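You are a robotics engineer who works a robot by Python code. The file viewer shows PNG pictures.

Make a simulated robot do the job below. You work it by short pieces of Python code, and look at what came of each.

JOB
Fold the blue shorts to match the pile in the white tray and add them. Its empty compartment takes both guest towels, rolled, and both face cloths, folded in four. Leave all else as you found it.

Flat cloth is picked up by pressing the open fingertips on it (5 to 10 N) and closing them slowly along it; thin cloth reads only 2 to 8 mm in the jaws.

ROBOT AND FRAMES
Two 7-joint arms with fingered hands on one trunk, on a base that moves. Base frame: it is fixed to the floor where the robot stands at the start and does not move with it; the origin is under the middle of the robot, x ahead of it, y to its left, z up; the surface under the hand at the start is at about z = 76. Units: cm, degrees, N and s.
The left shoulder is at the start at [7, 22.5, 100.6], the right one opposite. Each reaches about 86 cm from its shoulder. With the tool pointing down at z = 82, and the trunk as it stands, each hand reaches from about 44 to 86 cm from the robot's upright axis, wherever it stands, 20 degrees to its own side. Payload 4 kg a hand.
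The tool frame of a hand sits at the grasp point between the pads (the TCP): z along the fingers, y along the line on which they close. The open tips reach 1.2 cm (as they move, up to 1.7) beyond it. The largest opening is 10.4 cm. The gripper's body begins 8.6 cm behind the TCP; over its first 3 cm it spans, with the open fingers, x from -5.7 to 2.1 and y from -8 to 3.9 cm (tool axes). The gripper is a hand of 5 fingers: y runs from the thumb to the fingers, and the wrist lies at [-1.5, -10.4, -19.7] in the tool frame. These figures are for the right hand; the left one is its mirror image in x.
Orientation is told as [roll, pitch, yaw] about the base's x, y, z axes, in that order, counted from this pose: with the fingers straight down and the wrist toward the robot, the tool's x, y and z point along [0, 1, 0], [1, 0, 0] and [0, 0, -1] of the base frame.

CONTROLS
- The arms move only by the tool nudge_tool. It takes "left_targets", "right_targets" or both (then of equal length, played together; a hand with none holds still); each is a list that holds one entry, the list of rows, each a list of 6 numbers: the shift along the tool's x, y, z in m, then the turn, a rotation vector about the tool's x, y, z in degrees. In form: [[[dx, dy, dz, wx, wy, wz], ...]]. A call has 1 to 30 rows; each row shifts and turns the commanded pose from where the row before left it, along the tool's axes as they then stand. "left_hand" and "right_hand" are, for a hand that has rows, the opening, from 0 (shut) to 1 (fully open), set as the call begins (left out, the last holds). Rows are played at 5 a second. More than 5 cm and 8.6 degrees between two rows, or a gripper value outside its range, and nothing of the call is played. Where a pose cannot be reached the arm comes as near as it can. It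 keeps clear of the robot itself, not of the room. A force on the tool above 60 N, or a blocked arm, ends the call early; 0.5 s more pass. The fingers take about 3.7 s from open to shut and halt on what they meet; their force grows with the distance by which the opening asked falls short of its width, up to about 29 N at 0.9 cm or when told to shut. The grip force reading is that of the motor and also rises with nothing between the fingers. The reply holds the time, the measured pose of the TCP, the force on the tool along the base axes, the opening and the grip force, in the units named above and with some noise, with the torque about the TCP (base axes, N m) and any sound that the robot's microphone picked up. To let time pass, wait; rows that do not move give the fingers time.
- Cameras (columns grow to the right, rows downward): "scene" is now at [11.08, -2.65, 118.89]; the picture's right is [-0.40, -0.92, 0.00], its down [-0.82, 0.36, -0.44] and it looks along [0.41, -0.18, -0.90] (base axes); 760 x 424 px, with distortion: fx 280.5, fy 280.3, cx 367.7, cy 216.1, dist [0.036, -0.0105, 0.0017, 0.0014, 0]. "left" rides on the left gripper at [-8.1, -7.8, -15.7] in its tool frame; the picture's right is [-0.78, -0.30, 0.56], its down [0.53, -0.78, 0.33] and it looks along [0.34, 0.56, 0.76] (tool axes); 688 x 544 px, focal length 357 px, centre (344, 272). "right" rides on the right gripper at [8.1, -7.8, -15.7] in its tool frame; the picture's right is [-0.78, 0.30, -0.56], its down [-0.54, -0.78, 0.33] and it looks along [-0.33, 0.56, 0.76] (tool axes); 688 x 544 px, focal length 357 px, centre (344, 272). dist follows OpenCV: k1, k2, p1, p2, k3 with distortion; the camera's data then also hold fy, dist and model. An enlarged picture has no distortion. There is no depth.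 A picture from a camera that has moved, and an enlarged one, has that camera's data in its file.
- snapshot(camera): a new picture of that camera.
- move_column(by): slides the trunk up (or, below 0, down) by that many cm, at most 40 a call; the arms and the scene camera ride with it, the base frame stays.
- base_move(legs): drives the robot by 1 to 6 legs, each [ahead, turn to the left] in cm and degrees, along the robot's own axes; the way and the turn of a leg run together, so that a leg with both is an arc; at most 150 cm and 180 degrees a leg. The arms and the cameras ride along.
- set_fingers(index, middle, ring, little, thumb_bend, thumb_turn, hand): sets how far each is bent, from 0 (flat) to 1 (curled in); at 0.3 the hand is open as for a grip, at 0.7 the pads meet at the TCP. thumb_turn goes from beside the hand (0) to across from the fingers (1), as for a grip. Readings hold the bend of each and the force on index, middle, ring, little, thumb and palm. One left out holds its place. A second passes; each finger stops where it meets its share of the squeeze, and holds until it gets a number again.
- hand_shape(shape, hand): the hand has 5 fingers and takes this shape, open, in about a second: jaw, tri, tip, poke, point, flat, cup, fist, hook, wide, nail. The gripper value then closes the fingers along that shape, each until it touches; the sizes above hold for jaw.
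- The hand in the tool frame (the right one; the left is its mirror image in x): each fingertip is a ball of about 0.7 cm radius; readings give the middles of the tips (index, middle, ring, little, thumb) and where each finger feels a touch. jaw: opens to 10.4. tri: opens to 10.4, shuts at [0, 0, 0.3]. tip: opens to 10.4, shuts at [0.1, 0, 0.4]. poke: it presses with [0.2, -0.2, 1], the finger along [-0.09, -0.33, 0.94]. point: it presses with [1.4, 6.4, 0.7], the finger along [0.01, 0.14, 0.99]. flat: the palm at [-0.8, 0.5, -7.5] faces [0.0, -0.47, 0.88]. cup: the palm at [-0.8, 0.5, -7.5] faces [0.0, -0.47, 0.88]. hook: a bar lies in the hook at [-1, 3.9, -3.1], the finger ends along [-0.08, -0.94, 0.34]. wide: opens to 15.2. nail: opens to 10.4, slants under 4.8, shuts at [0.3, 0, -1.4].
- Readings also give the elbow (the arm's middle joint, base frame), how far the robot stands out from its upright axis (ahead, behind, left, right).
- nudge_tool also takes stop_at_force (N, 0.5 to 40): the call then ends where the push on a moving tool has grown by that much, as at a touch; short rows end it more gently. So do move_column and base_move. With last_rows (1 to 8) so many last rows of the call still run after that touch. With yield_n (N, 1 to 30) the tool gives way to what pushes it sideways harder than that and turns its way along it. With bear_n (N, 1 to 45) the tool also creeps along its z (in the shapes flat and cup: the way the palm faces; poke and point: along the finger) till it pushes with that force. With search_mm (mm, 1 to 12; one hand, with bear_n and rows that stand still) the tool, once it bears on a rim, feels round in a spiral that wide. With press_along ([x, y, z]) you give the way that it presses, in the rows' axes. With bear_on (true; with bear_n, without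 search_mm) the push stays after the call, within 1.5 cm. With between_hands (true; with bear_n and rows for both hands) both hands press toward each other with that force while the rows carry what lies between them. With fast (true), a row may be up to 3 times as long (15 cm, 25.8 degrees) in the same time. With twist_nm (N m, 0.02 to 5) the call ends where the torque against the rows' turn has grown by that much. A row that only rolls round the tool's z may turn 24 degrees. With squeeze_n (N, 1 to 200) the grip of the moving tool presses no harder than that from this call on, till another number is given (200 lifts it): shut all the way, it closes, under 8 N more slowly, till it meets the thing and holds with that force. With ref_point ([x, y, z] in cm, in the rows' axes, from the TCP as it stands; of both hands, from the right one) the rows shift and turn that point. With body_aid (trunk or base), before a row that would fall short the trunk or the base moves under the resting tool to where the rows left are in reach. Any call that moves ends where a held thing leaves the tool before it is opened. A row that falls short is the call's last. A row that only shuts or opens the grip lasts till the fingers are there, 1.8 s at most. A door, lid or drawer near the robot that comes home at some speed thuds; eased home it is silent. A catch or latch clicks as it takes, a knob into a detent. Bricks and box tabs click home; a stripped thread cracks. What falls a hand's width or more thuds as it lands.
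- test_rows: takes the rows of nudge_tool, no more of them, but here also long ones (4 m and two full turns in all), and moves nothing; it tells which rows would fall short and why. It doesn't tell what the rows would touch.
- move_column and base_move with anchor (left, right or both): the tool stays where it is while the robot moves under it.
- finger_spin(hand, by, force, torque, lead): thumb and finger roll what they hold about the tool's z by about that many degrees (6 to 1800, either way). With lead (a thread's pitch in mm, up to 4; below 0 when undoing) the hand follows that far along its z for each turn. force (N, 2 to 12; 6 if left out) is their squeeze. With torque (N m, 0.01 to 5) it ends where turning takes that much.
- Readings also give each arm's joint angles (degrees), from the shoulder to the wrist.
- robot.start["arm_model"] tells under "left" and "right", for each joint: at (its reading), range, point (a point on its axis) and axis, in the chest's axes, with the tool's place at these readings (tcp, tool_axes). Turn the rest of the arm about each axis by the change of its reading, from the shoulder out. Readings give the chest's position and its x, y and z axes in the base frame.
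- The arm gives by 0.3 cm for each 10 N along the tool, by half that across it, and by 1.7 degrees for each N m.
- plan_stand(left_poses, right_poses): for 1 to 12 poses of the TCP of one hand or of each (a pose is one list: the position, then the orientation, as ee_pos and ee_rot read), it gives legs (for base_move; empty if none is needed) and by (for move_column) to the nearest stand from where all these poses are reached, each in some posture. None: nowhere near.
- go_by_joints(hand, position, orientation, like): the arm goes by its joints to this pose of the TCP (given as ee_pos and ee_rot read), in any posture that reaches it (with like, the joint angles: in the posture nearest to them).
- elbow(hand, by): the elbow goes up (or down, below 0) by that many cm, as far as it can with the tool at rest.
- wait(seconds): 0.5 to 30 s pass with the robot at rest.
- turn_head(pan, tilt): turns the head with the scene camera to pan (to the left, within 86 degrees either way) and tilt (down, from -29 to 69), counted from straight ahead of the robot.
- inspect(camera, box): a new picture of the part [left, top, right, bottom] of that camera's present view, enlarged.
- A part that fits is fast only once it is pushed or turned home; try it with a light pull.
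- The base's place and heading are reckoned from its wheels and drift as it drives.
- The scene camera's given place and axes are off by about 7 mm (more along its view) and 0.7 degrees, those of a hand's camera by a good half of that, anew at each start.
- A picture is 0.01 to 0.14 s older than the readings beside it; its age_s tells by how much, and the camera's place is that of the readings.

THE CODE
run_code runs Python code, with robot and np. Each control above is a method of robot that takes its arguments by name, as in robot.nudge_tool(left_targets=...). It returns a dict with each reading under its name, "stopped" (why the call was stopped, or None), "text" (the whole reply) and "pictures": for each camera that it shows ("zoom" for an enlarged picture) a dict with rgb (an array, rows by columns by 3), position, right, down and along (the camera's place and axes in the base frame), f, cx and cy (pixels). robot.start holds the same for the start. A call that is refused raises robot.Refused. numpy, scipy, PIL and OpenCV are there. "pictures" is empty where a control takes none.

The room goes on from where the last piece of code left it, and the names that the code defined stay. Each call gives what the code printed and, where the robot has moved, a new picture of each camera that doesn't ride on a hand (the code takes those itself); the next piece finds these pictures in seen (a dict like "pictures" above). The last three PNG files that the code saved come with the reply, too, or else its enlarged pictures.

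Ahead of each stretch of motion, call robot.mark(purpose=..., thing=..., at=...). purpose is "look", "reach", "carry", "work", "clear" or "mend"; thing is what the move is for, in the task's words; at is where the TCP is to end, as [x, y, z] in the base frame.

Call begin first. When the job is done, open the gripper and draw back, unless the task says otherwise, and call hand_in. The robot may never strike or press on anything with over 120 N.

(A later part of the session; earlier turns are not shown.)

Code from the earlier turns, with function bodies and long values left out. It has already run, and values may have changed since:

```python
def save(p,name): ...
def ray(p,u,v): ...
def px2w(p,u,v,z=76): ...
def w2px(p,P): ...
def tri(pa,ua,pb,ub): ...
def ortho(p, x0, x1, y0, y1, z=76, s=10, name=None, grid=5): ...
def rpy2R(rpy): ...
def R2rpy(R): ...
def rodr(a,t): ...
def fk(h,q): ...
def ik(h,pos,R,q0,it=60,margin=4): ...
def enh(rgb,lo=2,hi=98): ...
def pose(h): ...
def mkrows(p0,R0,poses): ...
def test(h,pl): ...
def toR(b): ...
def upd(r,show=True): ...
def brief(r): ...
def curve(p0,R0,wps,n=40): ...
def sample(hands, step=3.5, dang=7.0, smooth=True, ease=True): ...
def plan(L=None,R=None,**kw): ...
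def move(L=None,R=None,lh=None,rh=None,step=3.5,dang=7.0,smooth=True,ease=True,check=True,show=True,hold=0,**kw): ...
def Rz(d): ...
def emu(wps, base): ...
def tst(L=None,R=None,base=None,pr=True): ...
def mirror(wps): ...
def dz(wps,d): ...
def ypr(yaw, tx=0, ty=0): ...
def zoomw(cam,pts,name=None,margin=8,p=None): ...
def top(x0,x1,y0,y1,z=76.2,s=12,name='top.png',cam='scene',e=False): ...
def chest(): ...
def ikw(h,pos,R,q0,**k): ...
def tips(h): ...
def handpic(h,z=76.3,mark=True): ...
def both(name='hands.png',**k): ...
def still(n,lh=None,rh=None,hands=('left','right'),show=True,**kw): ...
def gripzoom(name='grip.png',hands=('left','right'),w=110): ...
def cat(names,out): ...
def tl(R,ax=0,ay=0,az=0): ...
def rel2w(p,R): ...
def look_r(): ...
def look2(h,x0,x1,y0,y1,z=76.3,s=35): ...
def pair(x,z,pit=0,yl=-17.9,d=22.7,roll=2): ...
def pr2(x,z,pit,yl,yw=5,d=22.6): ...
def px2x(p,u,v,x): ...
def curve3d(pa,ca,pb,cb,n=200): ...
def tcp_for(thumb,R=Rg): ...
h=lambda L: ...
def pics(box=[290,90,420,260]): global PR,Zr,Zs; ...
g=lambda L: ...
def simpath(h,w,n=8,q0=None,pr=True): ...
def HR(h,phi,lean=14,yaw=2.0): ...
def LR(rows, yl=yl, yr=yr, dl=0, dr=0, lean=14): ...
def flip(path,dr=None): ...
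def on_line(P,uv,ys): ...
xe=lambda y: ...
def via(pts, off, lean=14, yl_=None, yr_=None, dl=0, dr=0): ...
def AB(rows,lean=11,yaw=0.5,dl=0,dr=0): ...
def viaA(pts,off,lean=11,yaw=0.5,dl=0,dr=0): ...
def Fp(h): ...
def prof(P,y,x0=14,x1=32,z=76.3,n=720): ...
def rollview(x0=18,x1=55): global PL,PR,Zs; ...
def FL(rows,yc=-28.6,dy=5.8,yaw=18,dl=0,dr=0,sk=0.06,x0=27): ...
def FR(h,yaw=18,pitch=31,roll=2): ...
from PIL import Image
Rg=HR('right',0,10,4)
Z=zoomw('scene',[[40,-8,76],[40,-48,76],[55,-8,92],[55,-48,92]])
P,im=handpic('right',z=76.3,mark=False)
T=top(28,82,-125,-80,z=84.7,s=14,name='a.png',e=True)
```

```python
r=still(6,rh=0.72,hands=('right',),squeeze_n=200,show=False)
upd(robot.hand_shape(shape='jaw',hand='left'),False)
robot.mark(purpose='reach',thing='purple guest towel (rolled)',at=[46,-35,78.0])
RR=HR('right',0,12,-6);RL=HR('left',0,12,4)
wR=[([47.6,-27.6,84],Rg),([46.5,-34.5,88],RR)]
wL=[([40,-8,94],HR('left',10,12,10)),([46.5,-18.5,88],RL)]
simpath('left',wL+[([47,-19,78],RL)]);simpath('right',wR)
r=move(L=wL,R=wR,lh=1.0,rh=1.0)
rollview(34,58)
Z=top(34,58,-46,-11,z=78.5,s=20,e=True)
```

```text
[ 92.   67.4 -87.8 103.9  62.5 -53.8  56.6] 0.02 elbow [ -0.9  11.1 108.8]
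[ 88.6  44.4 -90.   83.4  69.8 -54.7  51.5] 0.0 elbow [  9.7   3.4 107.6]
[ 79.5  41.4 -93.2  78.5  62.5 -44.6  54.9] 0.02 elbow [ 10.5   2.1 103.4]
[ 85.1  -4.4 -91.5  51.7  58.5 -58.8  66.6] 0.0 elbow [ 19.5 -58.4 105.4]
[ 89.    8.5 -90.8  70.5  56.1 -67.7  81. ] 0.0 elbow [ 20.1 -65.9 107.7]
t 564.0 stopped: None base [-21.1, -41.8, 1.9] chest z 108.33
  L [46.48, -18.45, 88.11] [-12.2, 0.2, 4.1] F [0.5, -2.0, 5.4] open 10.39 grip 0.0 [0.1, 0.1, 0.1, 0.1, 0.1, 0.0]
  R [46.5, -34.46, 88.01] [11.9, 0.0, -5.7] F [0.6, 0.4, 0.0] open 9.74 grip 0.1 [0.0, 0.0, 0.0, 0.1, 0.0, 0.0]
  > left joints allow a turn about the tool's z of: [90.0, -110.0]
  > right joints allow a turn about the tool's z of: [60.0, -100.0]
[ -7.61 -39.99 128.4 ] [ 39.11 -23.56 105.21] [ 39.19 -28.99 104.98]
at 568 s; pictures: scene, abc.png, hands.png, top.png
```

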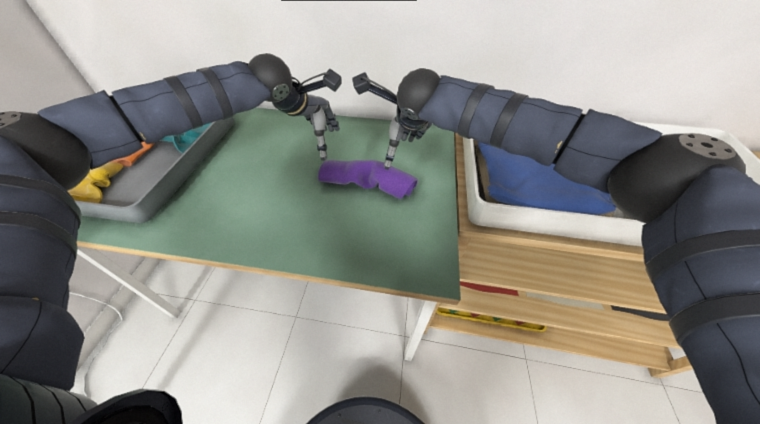

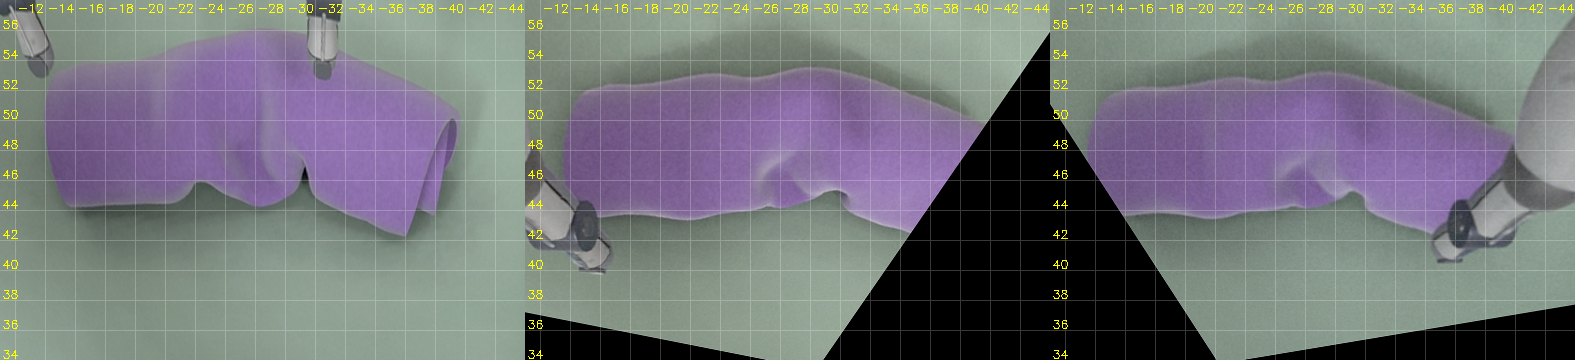

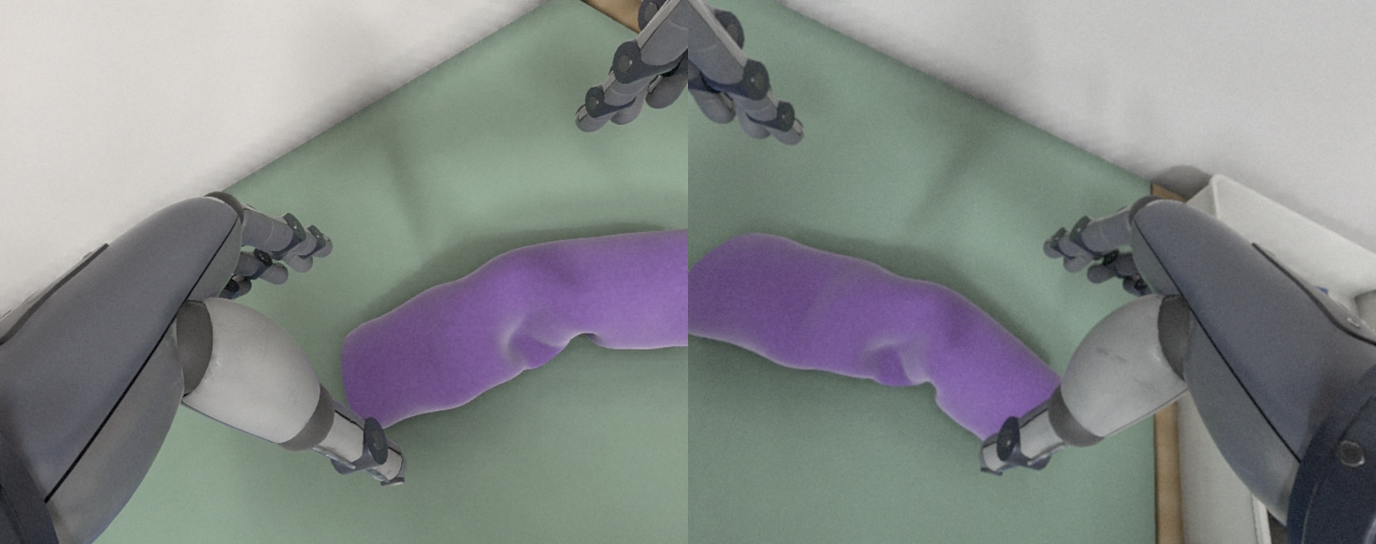

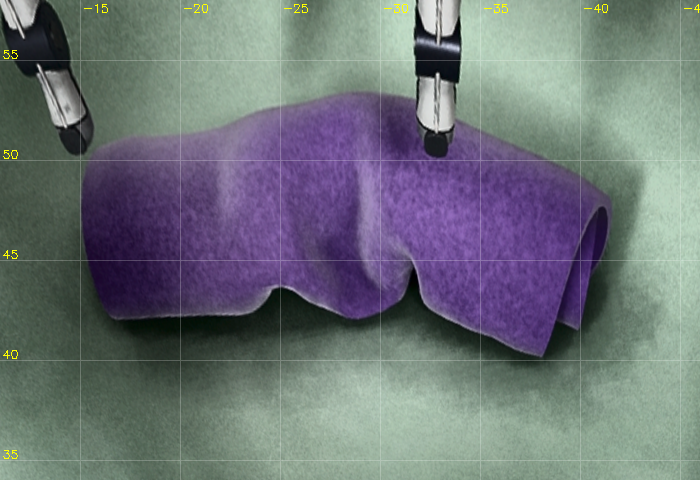

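```python
RL=HR('left',4,12,-5);RR=HR('right',4,12,-7)
wL=[([47.7,-20.3,82],RL),([47.8,-20.4,77.7],RL)];wR=[([46.7,-34.7,82],RR),([46.6,-34.7,77.7],RR)]
r=move(L=wL,R=wR,lh=0.97,rh=0.97,step=2.5)
print(tips('left').round(1),tips('right').round(1))
if not r['stopped']:
    r=still(14,lh=0.17,rh=0.17,squeeze_n=7)
print(tips('left').round(1),tips('right').round(1))
PL,PR=both('hands.png',mark=False)
Z=top(34,58,-46,-11,z=78.5,s=20,e=True)
```

```text
t 571.5 stopped: None base [-21.1, -41.8, 1.9] chest z 108.27
  L [47.83, -20.41, 77.66] [-11.6, -4.0, -5.1] F [-1.2, -1.4, 4.8] open 9.82 grip 0.0 [0.0, 0.1, 0.1, 0.0, 0.1, 0.0]
  R [46.54, -34.67, 77.66] [11.8, -4.0, -7.4] F [0.4, -0.1, 1.0] open 9.52 grip 0.0 [0.0, 0.0, 0.0, 0.0, 0.0, 0.0]
  > left joints allow a turn about the tool's z of: [10.0, -110.0]
  > right joints allow a turn about the tool's z of: [60.0, -40.0]
[[ 53.6 -21.5  77.9]
 [ 53.6 -20.   77.5]
 [ 53.8 -18.2  77.5]
 [ 53.5 -16.4  78.9]
 [ 42.  -20.   77.1]] [[ 52.3 -34.7  77.9]
 [ 52.2 -36.4  77.5]
 [ 51.9 -38.2  77.5]
 [ 51.5 -39.9  78.9]
 [ 40.8 -33.8  77. ]]
t 575.9 stopped: None base [-21.1, -41.8, 1.9] chest z 108.27
  L [47.84, -20.4, 77.79] [-11.5, -4.1, -5.1] F [0.8, -1.0, 6.7] open 1.21 grip 0.9 [0.0, 0.0, 0.1, 0.1, 0.0, 0.1]
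  R [46.55, -34.69, 77.76] [11.8, -4.0, -7.4] F [0.6, 0.0, 3.0] open 1.39 grip 0.1 [0.0, 0.0, 0.1, 0.0, 0.0, 0.0]
  > left joints allow a turn about the tool's z of: [10.0, -110.0]
  > right joints allow a turn about the tool's z of: [60.0, -40.0]
[[ 48.8 -21.2  77.6]
 [ 49.  -19.5  77.3]
 [ 48.7 -17.8  77.3]
 [ 48.7 -16.1  78.2]
 [ 45.5 -20.3  77.3]] [[ 48.  -34.3  77.5]
 [ 47.9 -35.8  77.2]
 [ 47.2 -37.5  77.2]
 [ 47.  -39.1  78.2]
 [ 44.6 -34.3  77.3]]
at 576 s; pictures: scene, hands.png, top.png
```

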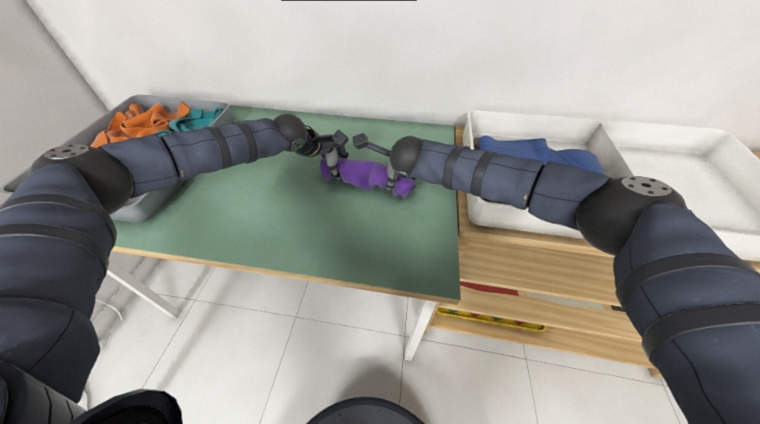

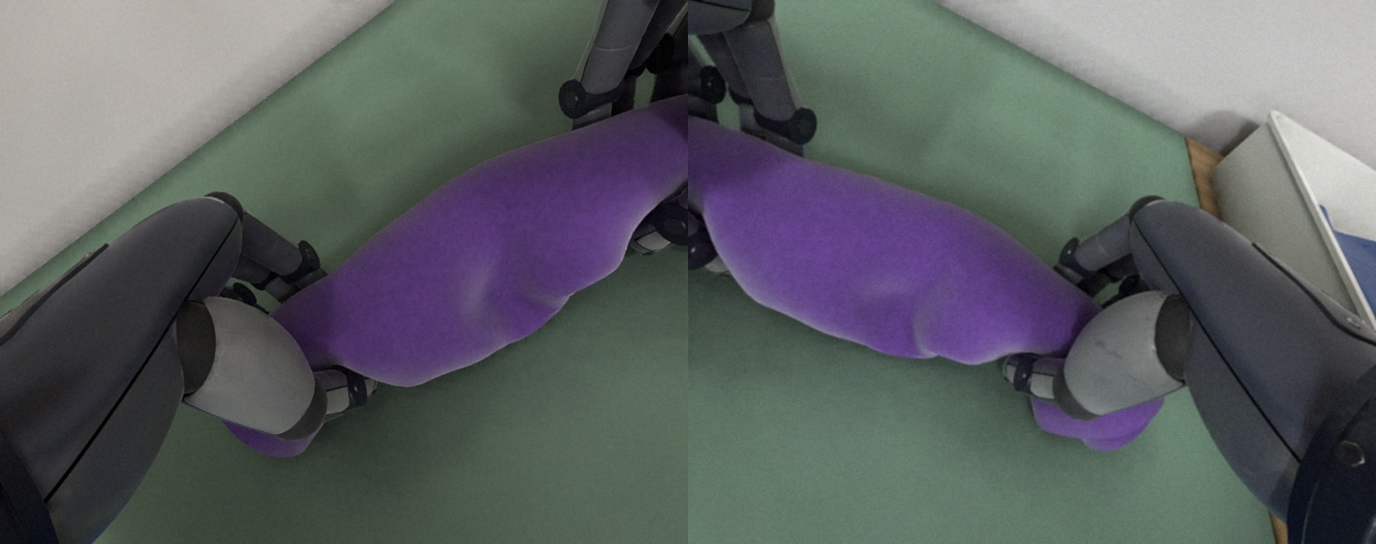

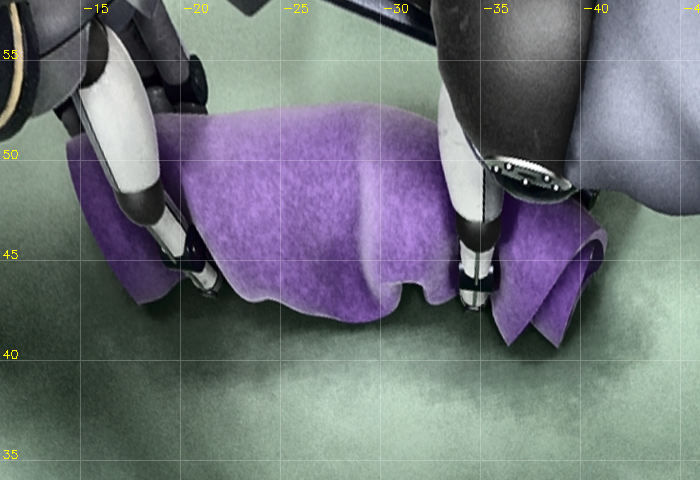

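```python
r=still(5,lh=0.05,rh=0.05,squeeze_n=5)
robot.mark(purpose='carry',thing='purple guest towel (rolled)',at=[66,-103,78.5])
RL=HR('left',4,12,-5);RR=HR('right',4,12,8)
r=move(L=[([47.6,-20.2,79.5],RL),([47,-19.9,84],RL)],R=[([46.9,-34.9,79.5],HR('right',4,12,-2)),([47.3,-35.6,84],RR)],step=1.2,dang=4)
PL,PR=both('hands.png',mark=False)
Z=zoomw('scene',[[40,-8,76],[40,-48,76],[55,-8,92],[55,-48,92]]);Image.fromarray(enh(Z['rgb'])).save('z.png')
```

```text
t 577.4 stopped: None base [-21.1, -41.8, 1.9] chest z 108.27
  L [47.86, -20.38, 77.87] [-11.5, -4.2, -5.1] F [1.6, -0.9, 7.6] open 0.5 grip 1.4 [0.1, 0.0, 0.1, 0.0, 0.0, 0.0]
  R [46.55, -34.68, 77.8] [11.8, -4.0, -7.4] F [0.6, -0.1, 3.5] open 1.26 grip 4.7 [0.1, 0.1, 0.1, 0.1, 0.0, 0.1]
  > left joints allow a turn about the tool's z of: [10.0, -110.0]
  > right joints allow a turn about the tool's z of: [60.0, -40.0]
t 579.4 stopped: None base [-21.1, -41.8, 1.9] chest z 108.12
  L [46.95, -19.87, 83.78] [-12.0, -4.1, -5.1] F [-1.2, -1.9, 2.7] open 0.38 grip 0.6 [0.1, 0.1, 0.1, 0.0, 0.1, 0.0]
  R [47.26, -35.58, 83.78] [12.2, -3.7, 8.2] F [-0.1, -0.4, -0.9] open 1.21 grip 5.0 [0.0, 0.0, 0.0, 0.1, 0.0, 0.1]
  > left joints allow a turn about the tool's z of: [80.0, -120.0]
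  > right joints allow a turn about the tool's z of: [70.0, -80.0]
at 580 s; pictures: scene, hands.png, z.png
```

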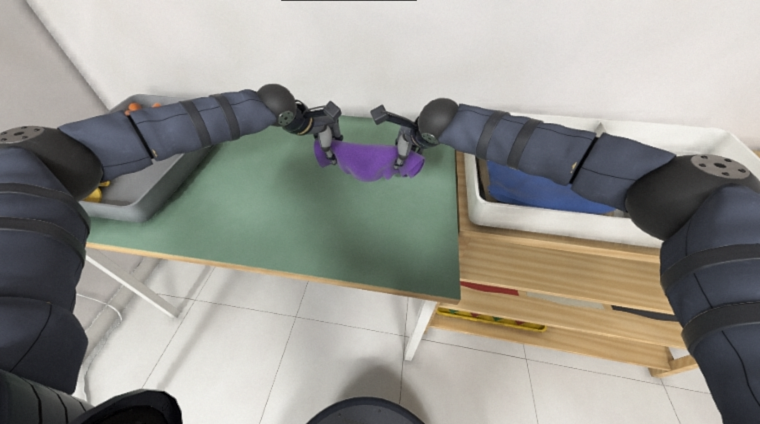

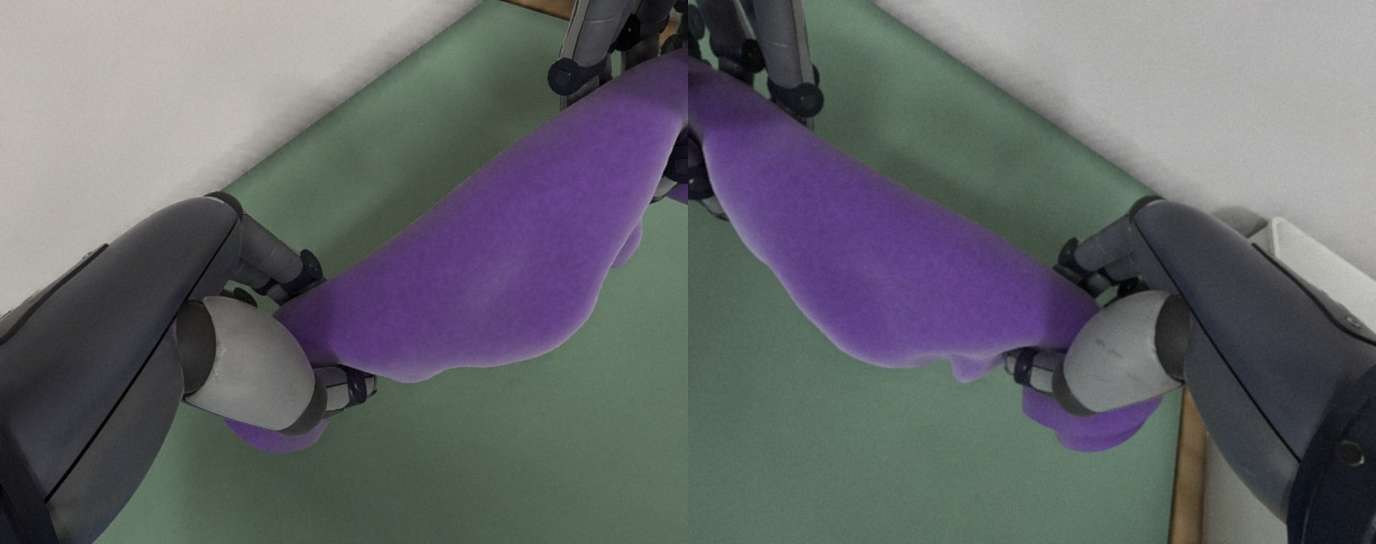

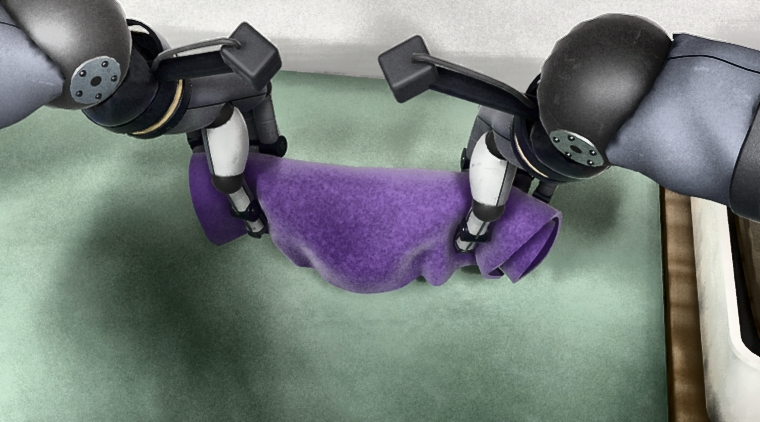

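```python
upd(robot.turn_head(pan=-30,tilt=45),False)
def pair(c,yaw=2,sep=15.7,phi=4,lean=12,yawl=-6,yawr=7):
    Q=Rz(yaw);c=np.array(c,float)
    return (c+Q@[0,sep/2,0],HR('left',phi,lean,yaw+yawl)),(c+Q@[0,-sep/2,0],HR('right',phi,lean,yaw+yawr))
def two(lst):
    return dict(L=[a for a,b in lst],R=[b for a,b in lst])
for b in ([-4,-68,-28],[-4,-75,-22]):
    W=two([pair([51,-103.3,95]),pair([51,-103.3,84]),pair([45.8,-103.3,78.5])])
    tst(**W,base=b)
    simpath('left',emu(W['L'],b));simpath('right',emu(W['R'],b))
p=robot.snapshot(camera='scene')['pictures']['scene']
Image.fromarray(p['rgb']).resize((1520,848),Image.LANCZOS).save('s.png')
```

```text
every row is in reach
[ 97.4  19.2 -90.3  95.5  54.7 -88.4 104.1] 0.0 elbow [ 16.8  -9.1 112.2]
[ 87.7  18.8 -97.5  95.3  44.1 -81.8 110.7] 0.02 elbow [ 17.1  -9.3 106.6]
[  82.2   15.5 -101.2   99.5   37.7  -85.   119.8] 0.01 elbow [ 17.3 -11.1 103.3]
[ 90.9  32.9 -81.8  66.2 101.4 -58.   -3.3] 0.0 elbow [ 16.4 -79.4 108.9]
[ 80.7  32.9 -83.9  65.9  99.1 -47.9  -7.2] 0.02 elbow [ 16.1 -79.4 103.7]
[ 75.1  41.3 -86.3  77.7  95.3 -41.   -4.3] 0.01 elbow [ 13.  -83.5 101.6]
every row is in reach
[ 97.4  22.8 -89.9 103.1  55.1 -87.  102.5] 0.0 elbow [ 16.1  -7.1 112.2]
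[ 87.4  22.4 -97.3 102.8  42.8 -80.7 109. ] 0.03 elbow [ 16.4  -7.3 106.4]
[  81.6   19.5 -101.6  107.6   35.3  -84.4  118.2] 0.01 elbow [ 16.6  -8.9 103.1]
[ 93.2  41.5 -86.   83.6  94.1 -53.9  14.4] 0.0 elbow [ 13.8 -83.6 109.7]
[ 83.2  41.4 -89.9  83.3  88.4 -42.6  13.4] 0.02 elbow [ 13.7 -83.5 105.1]
[ 78.   48.6 -93.1  93.4  80.5 -36.   19. ] 0.02 elbow [ 10.7 -86.7 103.2]
at 581 s; pictures: scene, s.png
```

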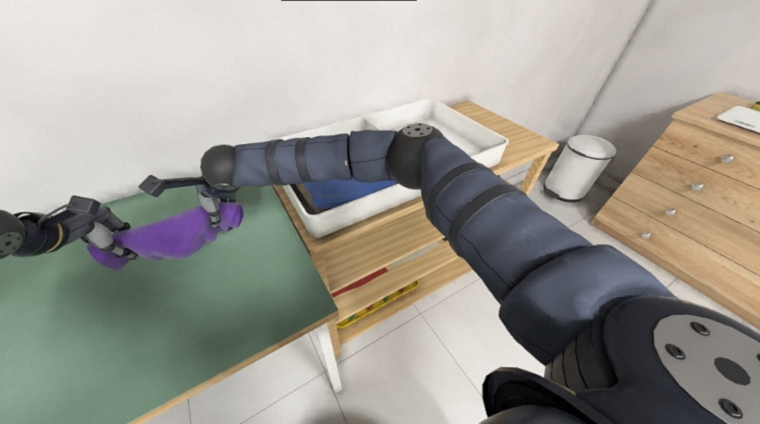

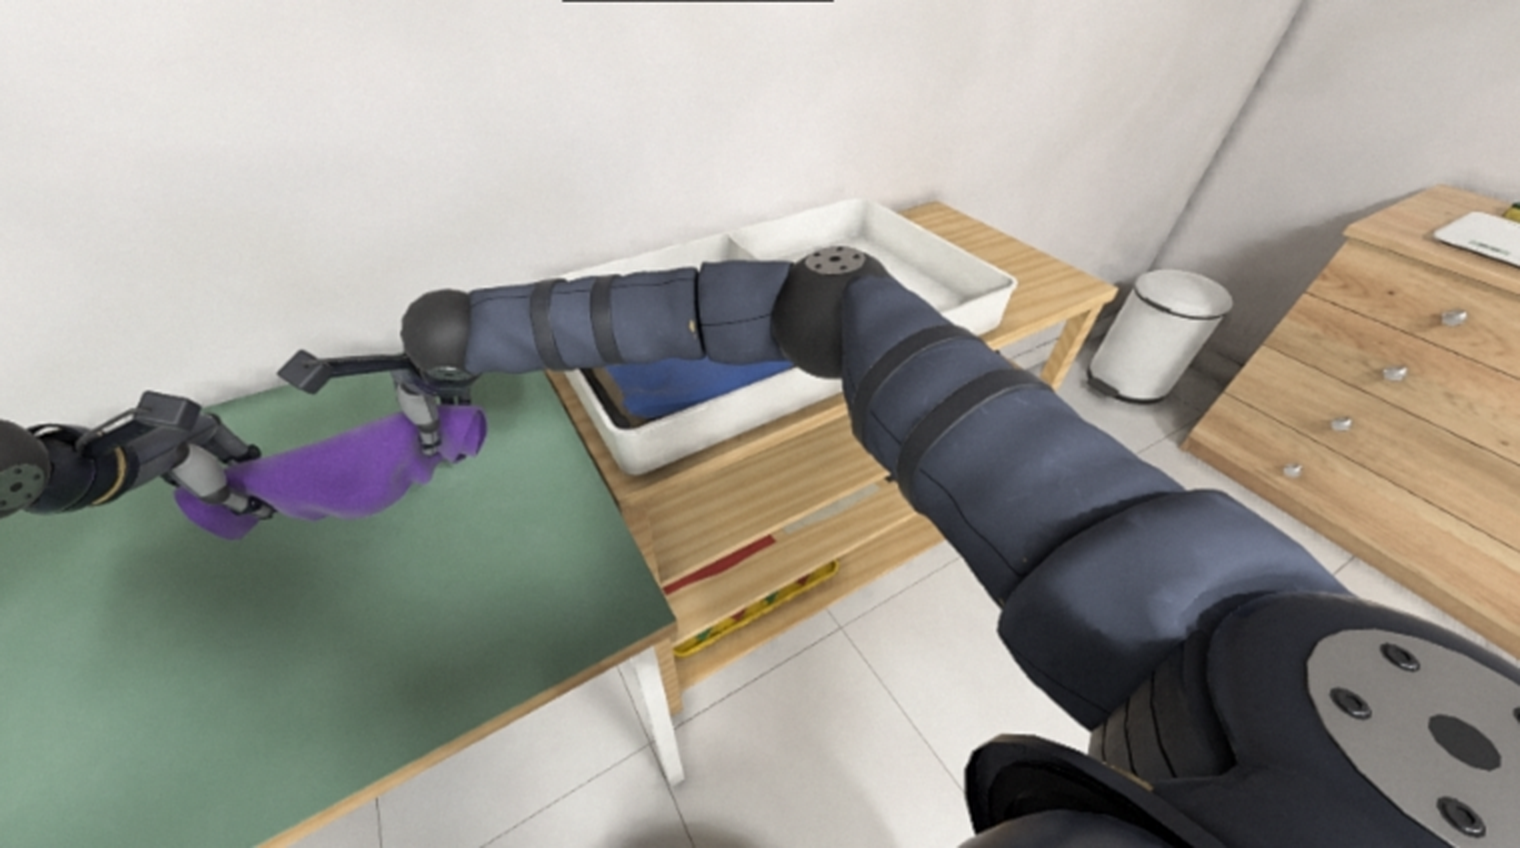

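```python
print(px2w(p,590,222,0),px2w(p,672,117,76))
b=[-2.5,-71,-24]
Wf=two([pair([51,-103.3,94])]);eL=emu(Wf['L'],b)[0];eR=emu(Wf['R'],b)[0]
cf=(eL[0]+eR[0])/2;print(cf)
c0=(pose('left')[0]+pose('right')[0])/2
W=two([pair([46.5,-29.5,89],yaw=4),pair([44,-37,93],yaw=14),pair(cf,yaw=27.9)])
r=move(**W,step=3,dang=5,show=False)
r=upd(robot.base_move(legs=[[0,-64],[26,0],[9,38]]))
upd(robot.turn_head(pan=-6,tilt=52),False)
PL,PR=both('hands.png',mark=False)
T=top(30,82,-125,-80,z=84.7,s=14,name='top.png',e=True);print(T['position'])
```

```text
[  36.51117075 -226.68266009    0.        ] [  31.8043318  -203.25375326   76.        ]
[ 41.13503894 -47.48682058  94.        ]
t 590.6 stopped: None base [-2.5, -70.99, -23.2] chest z 108.1
  L [50.62, -94.83, 94.12] [-12.0, -3.6, -3.4] F [-0.8, -2.2, 1.8] open 0.32 grip 0.4 [0.0, 0.1, 0.1, 0.0, 0.0, 0.0]
  R [51.34, -110.56, 94.04] [11.9, -4.2, 9.6] F [0.8, -0.6, -0.7] open 1.18 grip 4.7 [0.0, 0.1, 0.1, 0.1, 0.0, 0.1]
[  9.14 -77.09 127.9 ]
at 592 s; pictures: scene, hands.png, top.png
```

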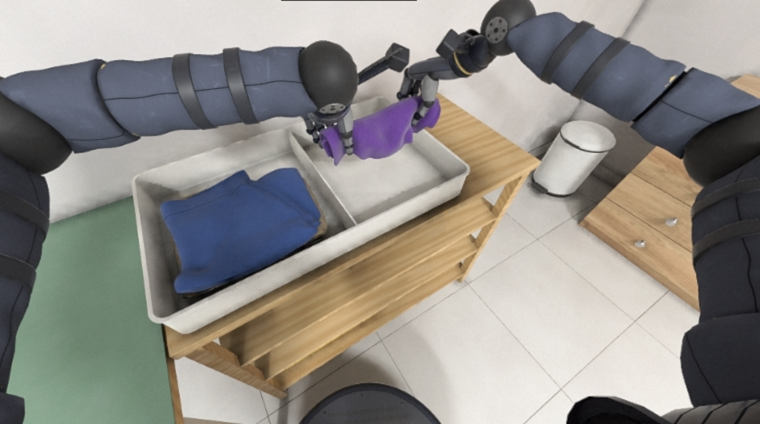

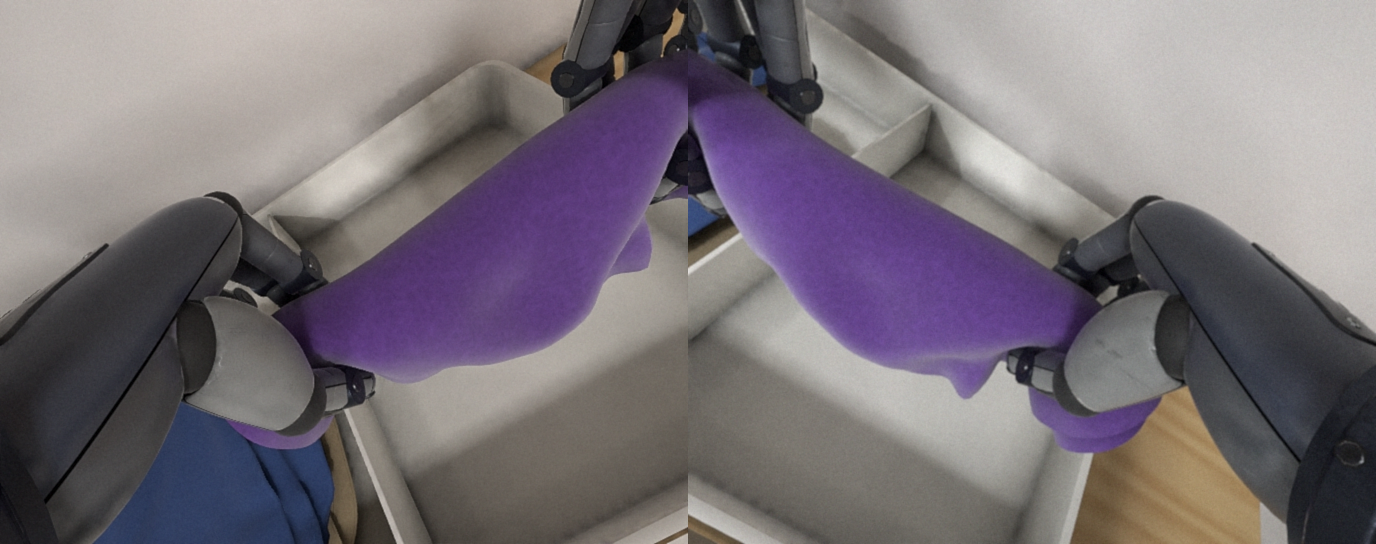

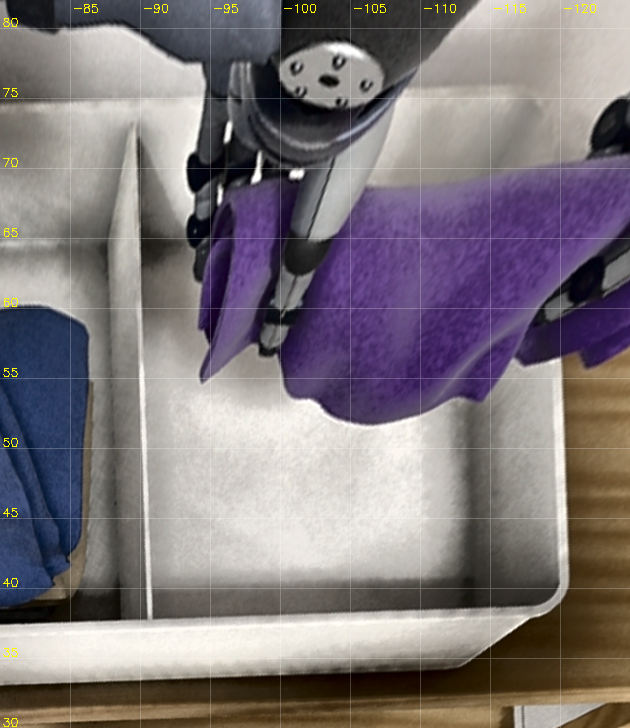

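```python
for z in (84.5,):
    for n_,P in (('a',T),('b',PL),('c',PR)):
        ortho(P,34,80,-124,-84,z=z,s=13,name=n_+'.png',grid=2)
cat(['a.png','b.png','c.png'],'abc.png')
Z=zoomw('scene',[[45,-86,88],[45,-120,88],[56,-86,102],[56,-120,102]]);Image.fromarray(enh(Z['rgb'])).save('z.png')
print(PL['position'],PR['position'])
```

```text
[ 41.6  -98.9  110.63] [  41.69 -107.38  110.39]
at 592 s; pictures: abc.png, z.png
```

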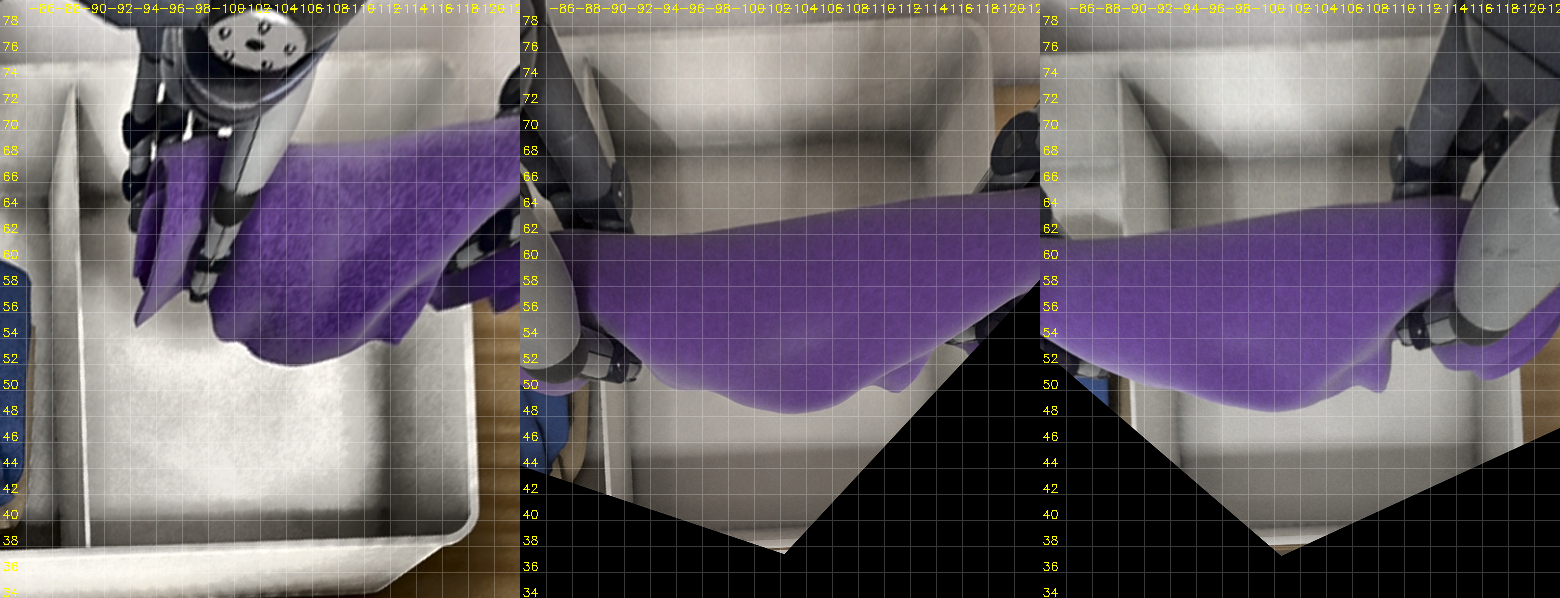

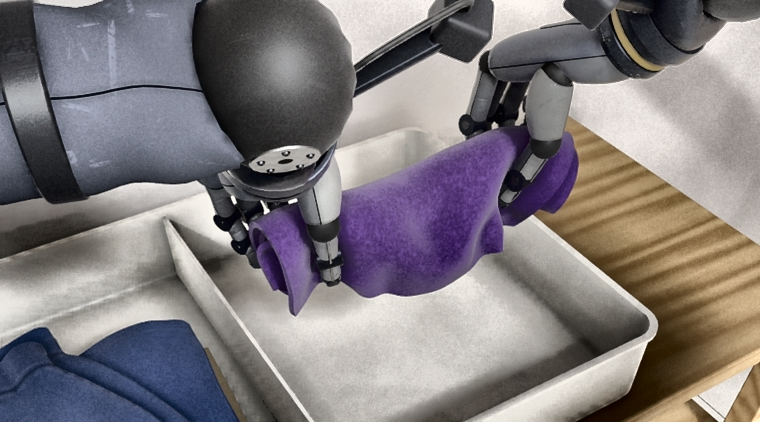

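```python
robot.mark(purpose='carry',thing='purple guest towel (rolled)',at=[45.3,-105.3,78.3])
W=two([pair([51,-105,88],sep=15,lean=9),pair([50.6,-105.1,82],sep=14.8,lean=8.5)])
r=move(**W,step=2.0,stop_at_force=8)
PL,PR=both('hands.png',mark=False)
Z=zoomw('scene',[[38,-86,76],[38,-122,76],[58,-86,96],[58,-122,96]]);Image.fromarray(enh(Z['rgb'])).save('z.png')
print(tips('left').round(1),tips('right').round(1))
```

```text
t 597.6 stopped: None base [-2.5, -70.99, -23.2] chest z 108.14
  L [50.31, -97.72, 82.02] [-9.0, -4.0, -4.0] F [-0.3, 0.2, 4.5] open 0.31 grip 0.7 [0.0, 0.1, 0.1, 0.0, 0.0, 0.1]
  R [50.88, -112.55, 82.02] [8.9, -4.0, 8.8] F [0.0, -0.6, 0.4] open 1.18 grip 5.0 [0.0, 0.0, 0.0, 0.0, 0.0, 0.0]
  > left joints allow a turn about the tool's z of: [70.0, -100.0]
  > right joints allow a turn about the tool's z of: [150.0, -70.0]
[[ 51.  -98.5  81.6]
 [ 51.1 -96.7  81.3]
 [ 50.6 -95.   81.5]
 [ 50.7 -93.4  82.6]
 [ 48.1 -97.6  81.4]] [[  52.  -111.7   81.8]
 [  52.2 -113.4   81.6]
 [  52.1 -115.1   81.5]
 [  52.4 -116.7   82.7]
 [  49.3 -112.5   81.7]]
at 598 s; pictures: scene, hands.png, z.png
```

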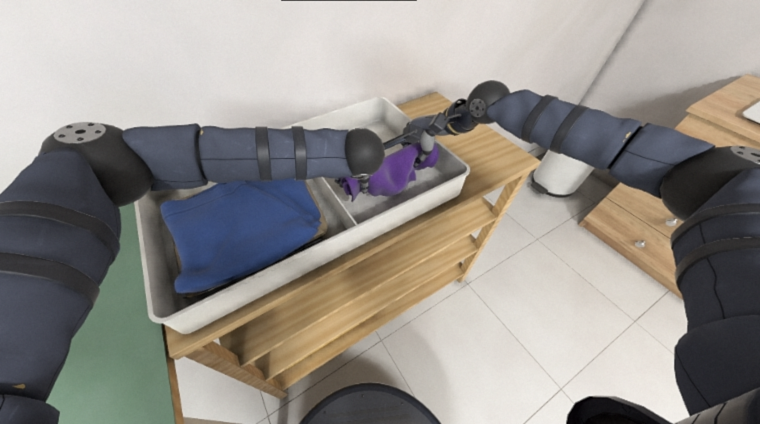

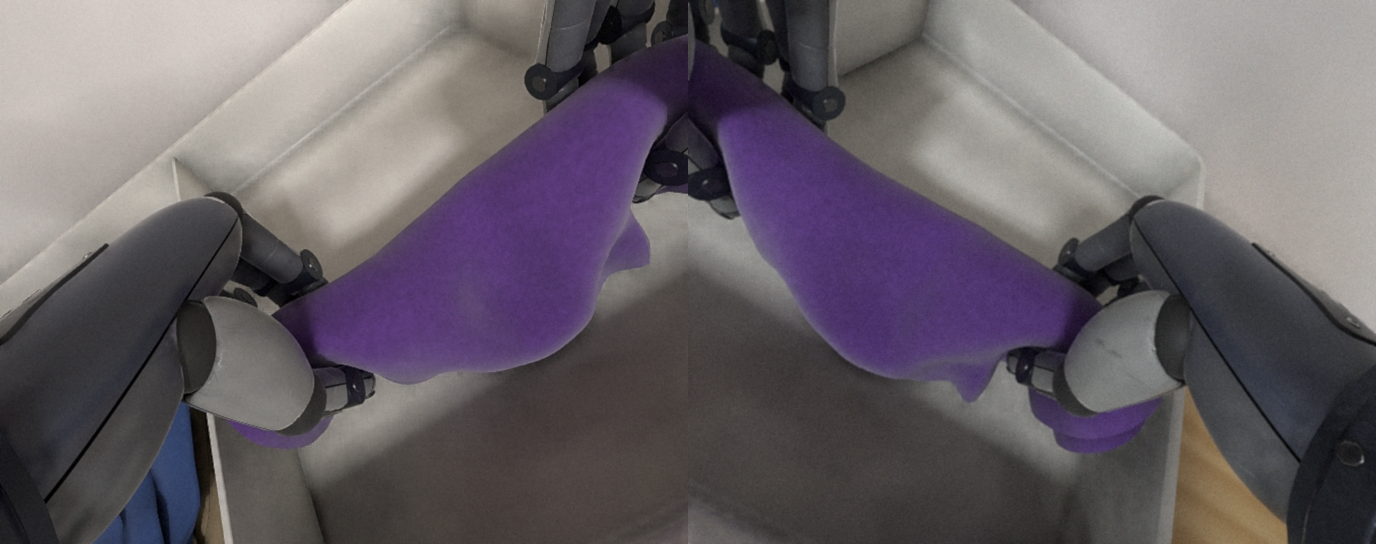

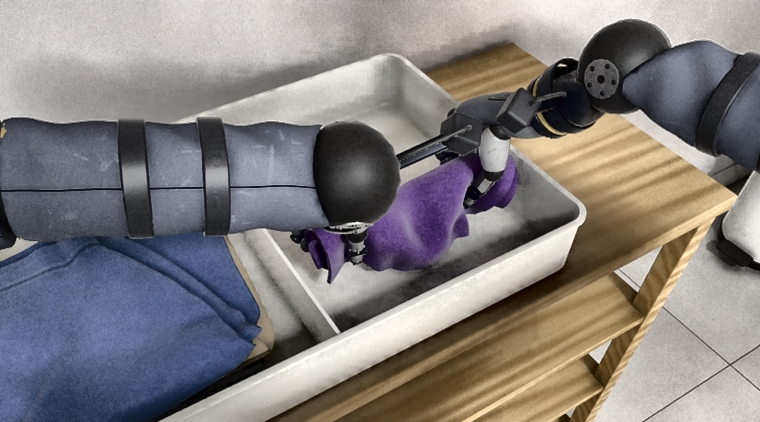

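```python
W=two([pair([50.0,-105.2,80.2],sep=15,lean=8.5),pair([48.3,-105.25,78.8],sep=15.3,lean=8.5),pair([45.4,-105.35,78.3],sep=15.6,lean=8.5,phi=3)])
r=move(**W,step=1.0,stop_at_force=8)
PL,PR=both('hands.png',mark=False)
Z=zoomw('scene',[[38,-86,76],[38,-122,76],[58,-86,96],[58,-122,96]]);Image.fromarray(enh(Z['rgb'])).save('z.png')
print(tips('left').round(1),tips('right').round(1))
```

```text
t 600.9 stopped: None base [-2.5, -70.99, -23.2] chest z 108.06
  L [45.13, -97.46, 78.42] [-7.9, -3.0, -4.2] F [2.6, -2.2, 6.2] open 0.32 grip 1.1 [0.0, 0.1, 0.0, 0.1, 0.1, 0.0]
  R [45.7, -113.1, 78.44] [8.0, -3.0, 9.2] F [2.4, -0.3, 3.4] open 1.19 grip 5.3 [0.1, 0.0, 0.0, 0.0, 0.1, 0.1]
  > left joints allow a turn about the tool's z of: [90.0, -90.0]
  > right joints allow a turn about the tool's z of: [180.0, -100.0]
[[ 45.8 -98.2  78. ]
 [ 45.9 -96.4  77.7]
 [ 45.4 -94.7  77.9]
 [ 45.6 -93.1  79. ]
 [ 42.9 -97.3  77.9]] [[  46.8 -112.2   78.2]
 [  47.  -113.9   78. ]
 [  46.9 -115.6   78. ]
 [  47.3 -117.2   79.1]
 [  44.2 -113.    78.1]]
at 601 s; pictures: scene, hands.png, z.png
```

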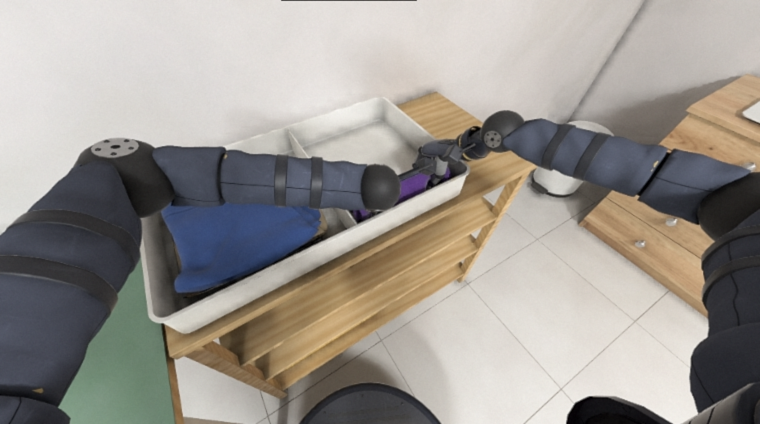

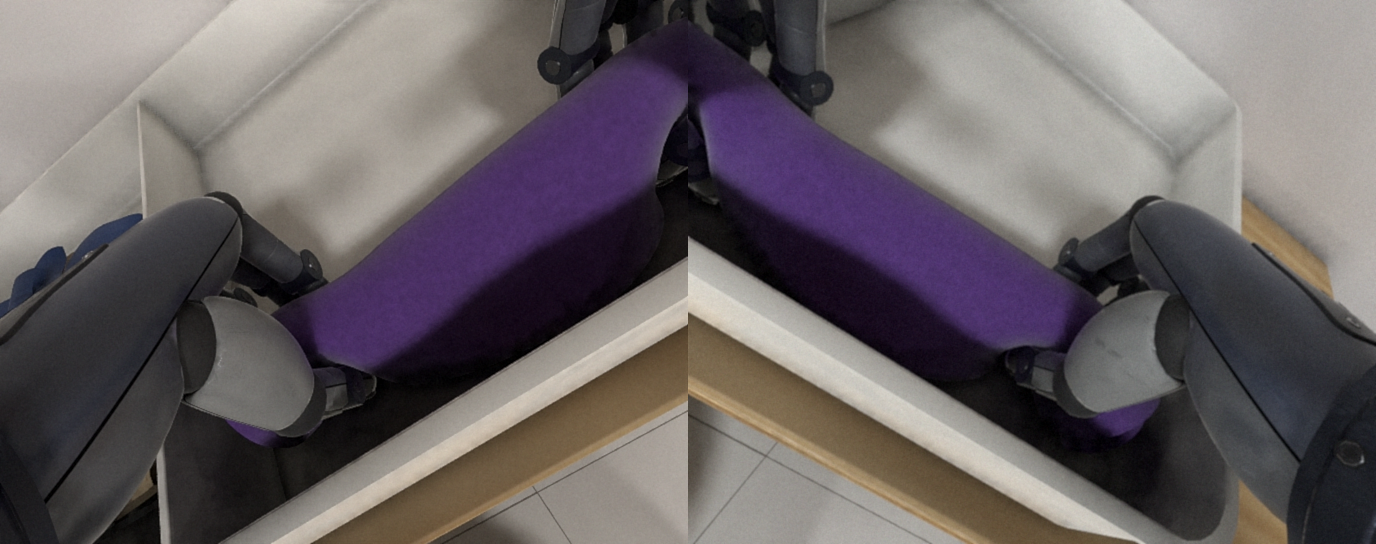

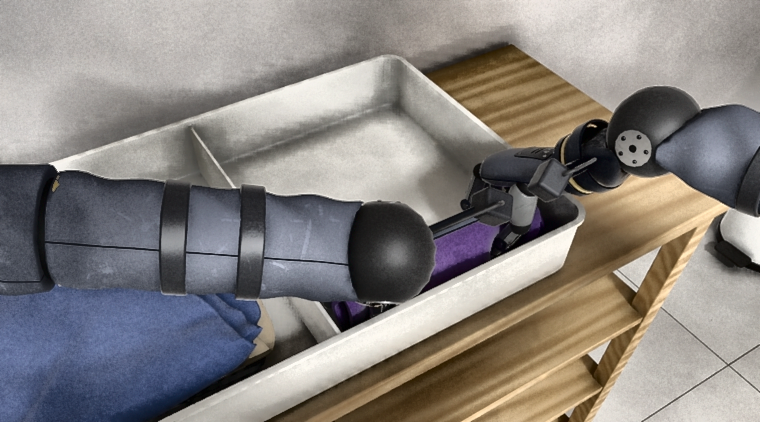

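```python
robot.mark(purpose='clear',thing='purple guest towel (rolled)',at=[48,-105.3,92])
W=two([pair([45.9,-105.3,78.8],sep=15.3,lean=8.5,phi=0)])
r=move(**W,lh=0.58,rh=0.58,squeeze_n=200,step=0.1,dang=0.4,ease=False,hold=2,show=False)
print(r['stopped'],r['left_ft_force'],r['right_ft_force'],r['left_opening'],r['right_opening'])
W=two([pair([46.2,-105.3,83],sep=15.3,lean=9,phi=0),pair([48,-105.3,90],sep=17,lean=10,phi=2)])
r=move(**W,step=2.0)
PL,PR=both('hands.png',mark=False)
Image.fromarray((255*(np.hstack([PL['rgb'],PR['rgb']])/255.)**0.6).astype(np.uint8)).save('hands.png')
Z=zoomw('scene',[[38,-86,76],[38,-122,76],[58,-86,96],[58,-122,96]]);Image.fromarray(enh(Z['rgb'])).save('z.png')
```

```text
None [-0.7, -1.7, 3.9] [-0.3, -0.2, -0.1] 4.37 6.12
t 605.4 stopped: None base [-2.5, -70.99, -23.2] chest z 108.21
  L [47.76, -96.87, 90.03] [-10.0, -1.7, -4.2] F [-0.4, -0.7, 3.6] open 5.88 grip 0.2 [0.0, 0.0, 0.1, 0.0, 0.0, 0.0]
  R [48.31, -113.81, 89.99] [10.1, -2.2, 8.6] F [0.1, -0.6, -0.3] open 6.12 grip 0.1 [0.1, 0.1, 0.1, 0.1, 0.0, 0.0]
  > left joints allow a turn about the tool's z of: [230.0, -100.0]
  > right joints allow a turn about the tool's z of: [160.0, -80.0]
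at 605 s; pictures: scene, hands.png, z.png
```

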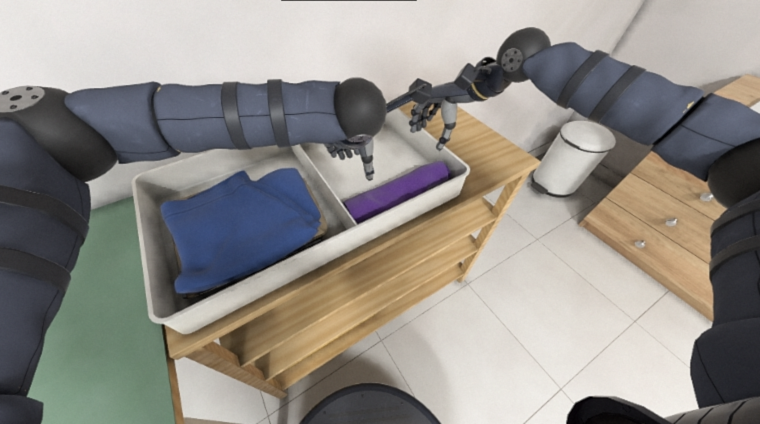

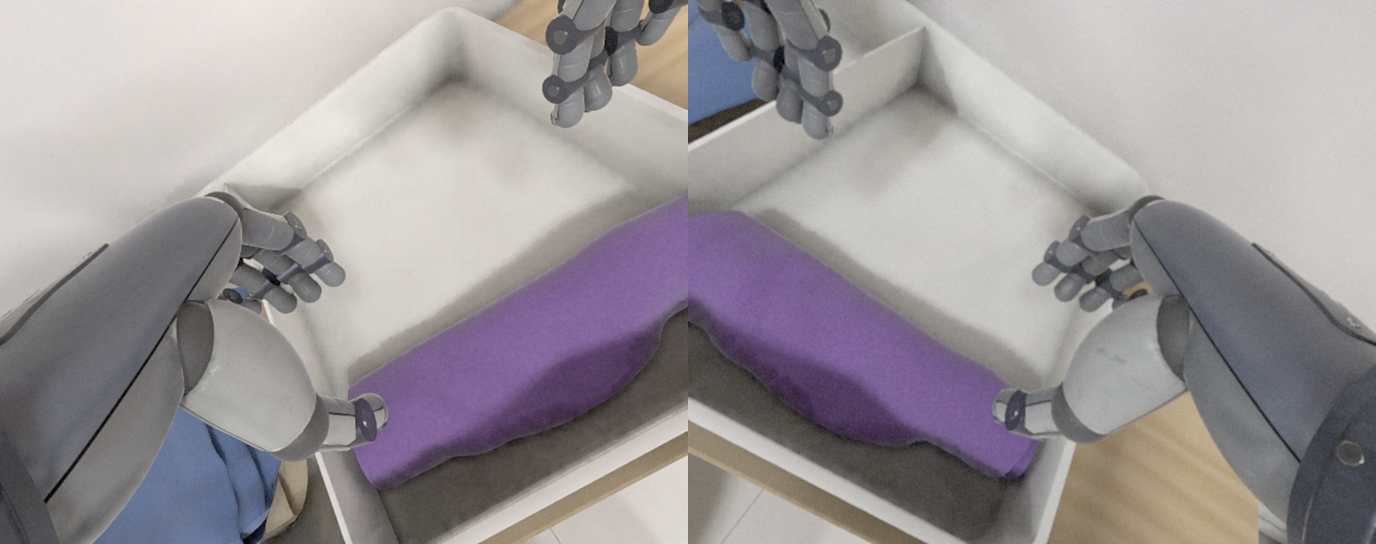

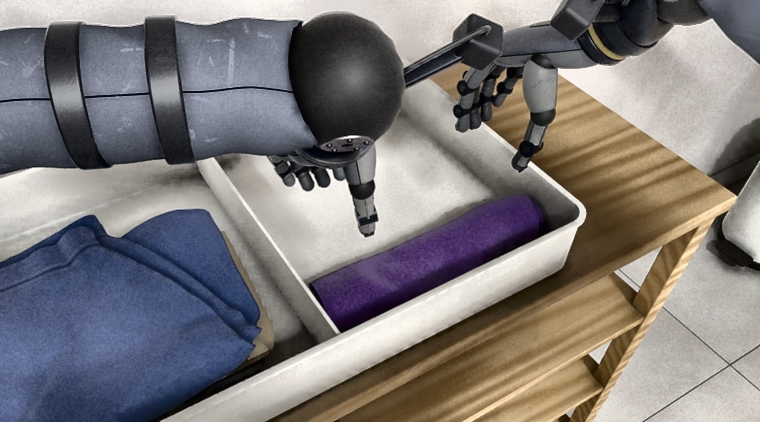

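```python
for n_,P in (('b',PL),('c',PR)):
    ortho(dict(P,rgb=(255*(P['rgb']/255.)**0.6).astype(np.uint8)),36,58,-123,-88,z=78,s=20,name=n_+'.png',grid=2)
cat(['b.png','c.png'],'abc.png')
Z=top(34,80,-92,-54,z=81,s=18,name='top.png',e=True)
```

```text
at 605 s; pictures: abc.png, top.png
```

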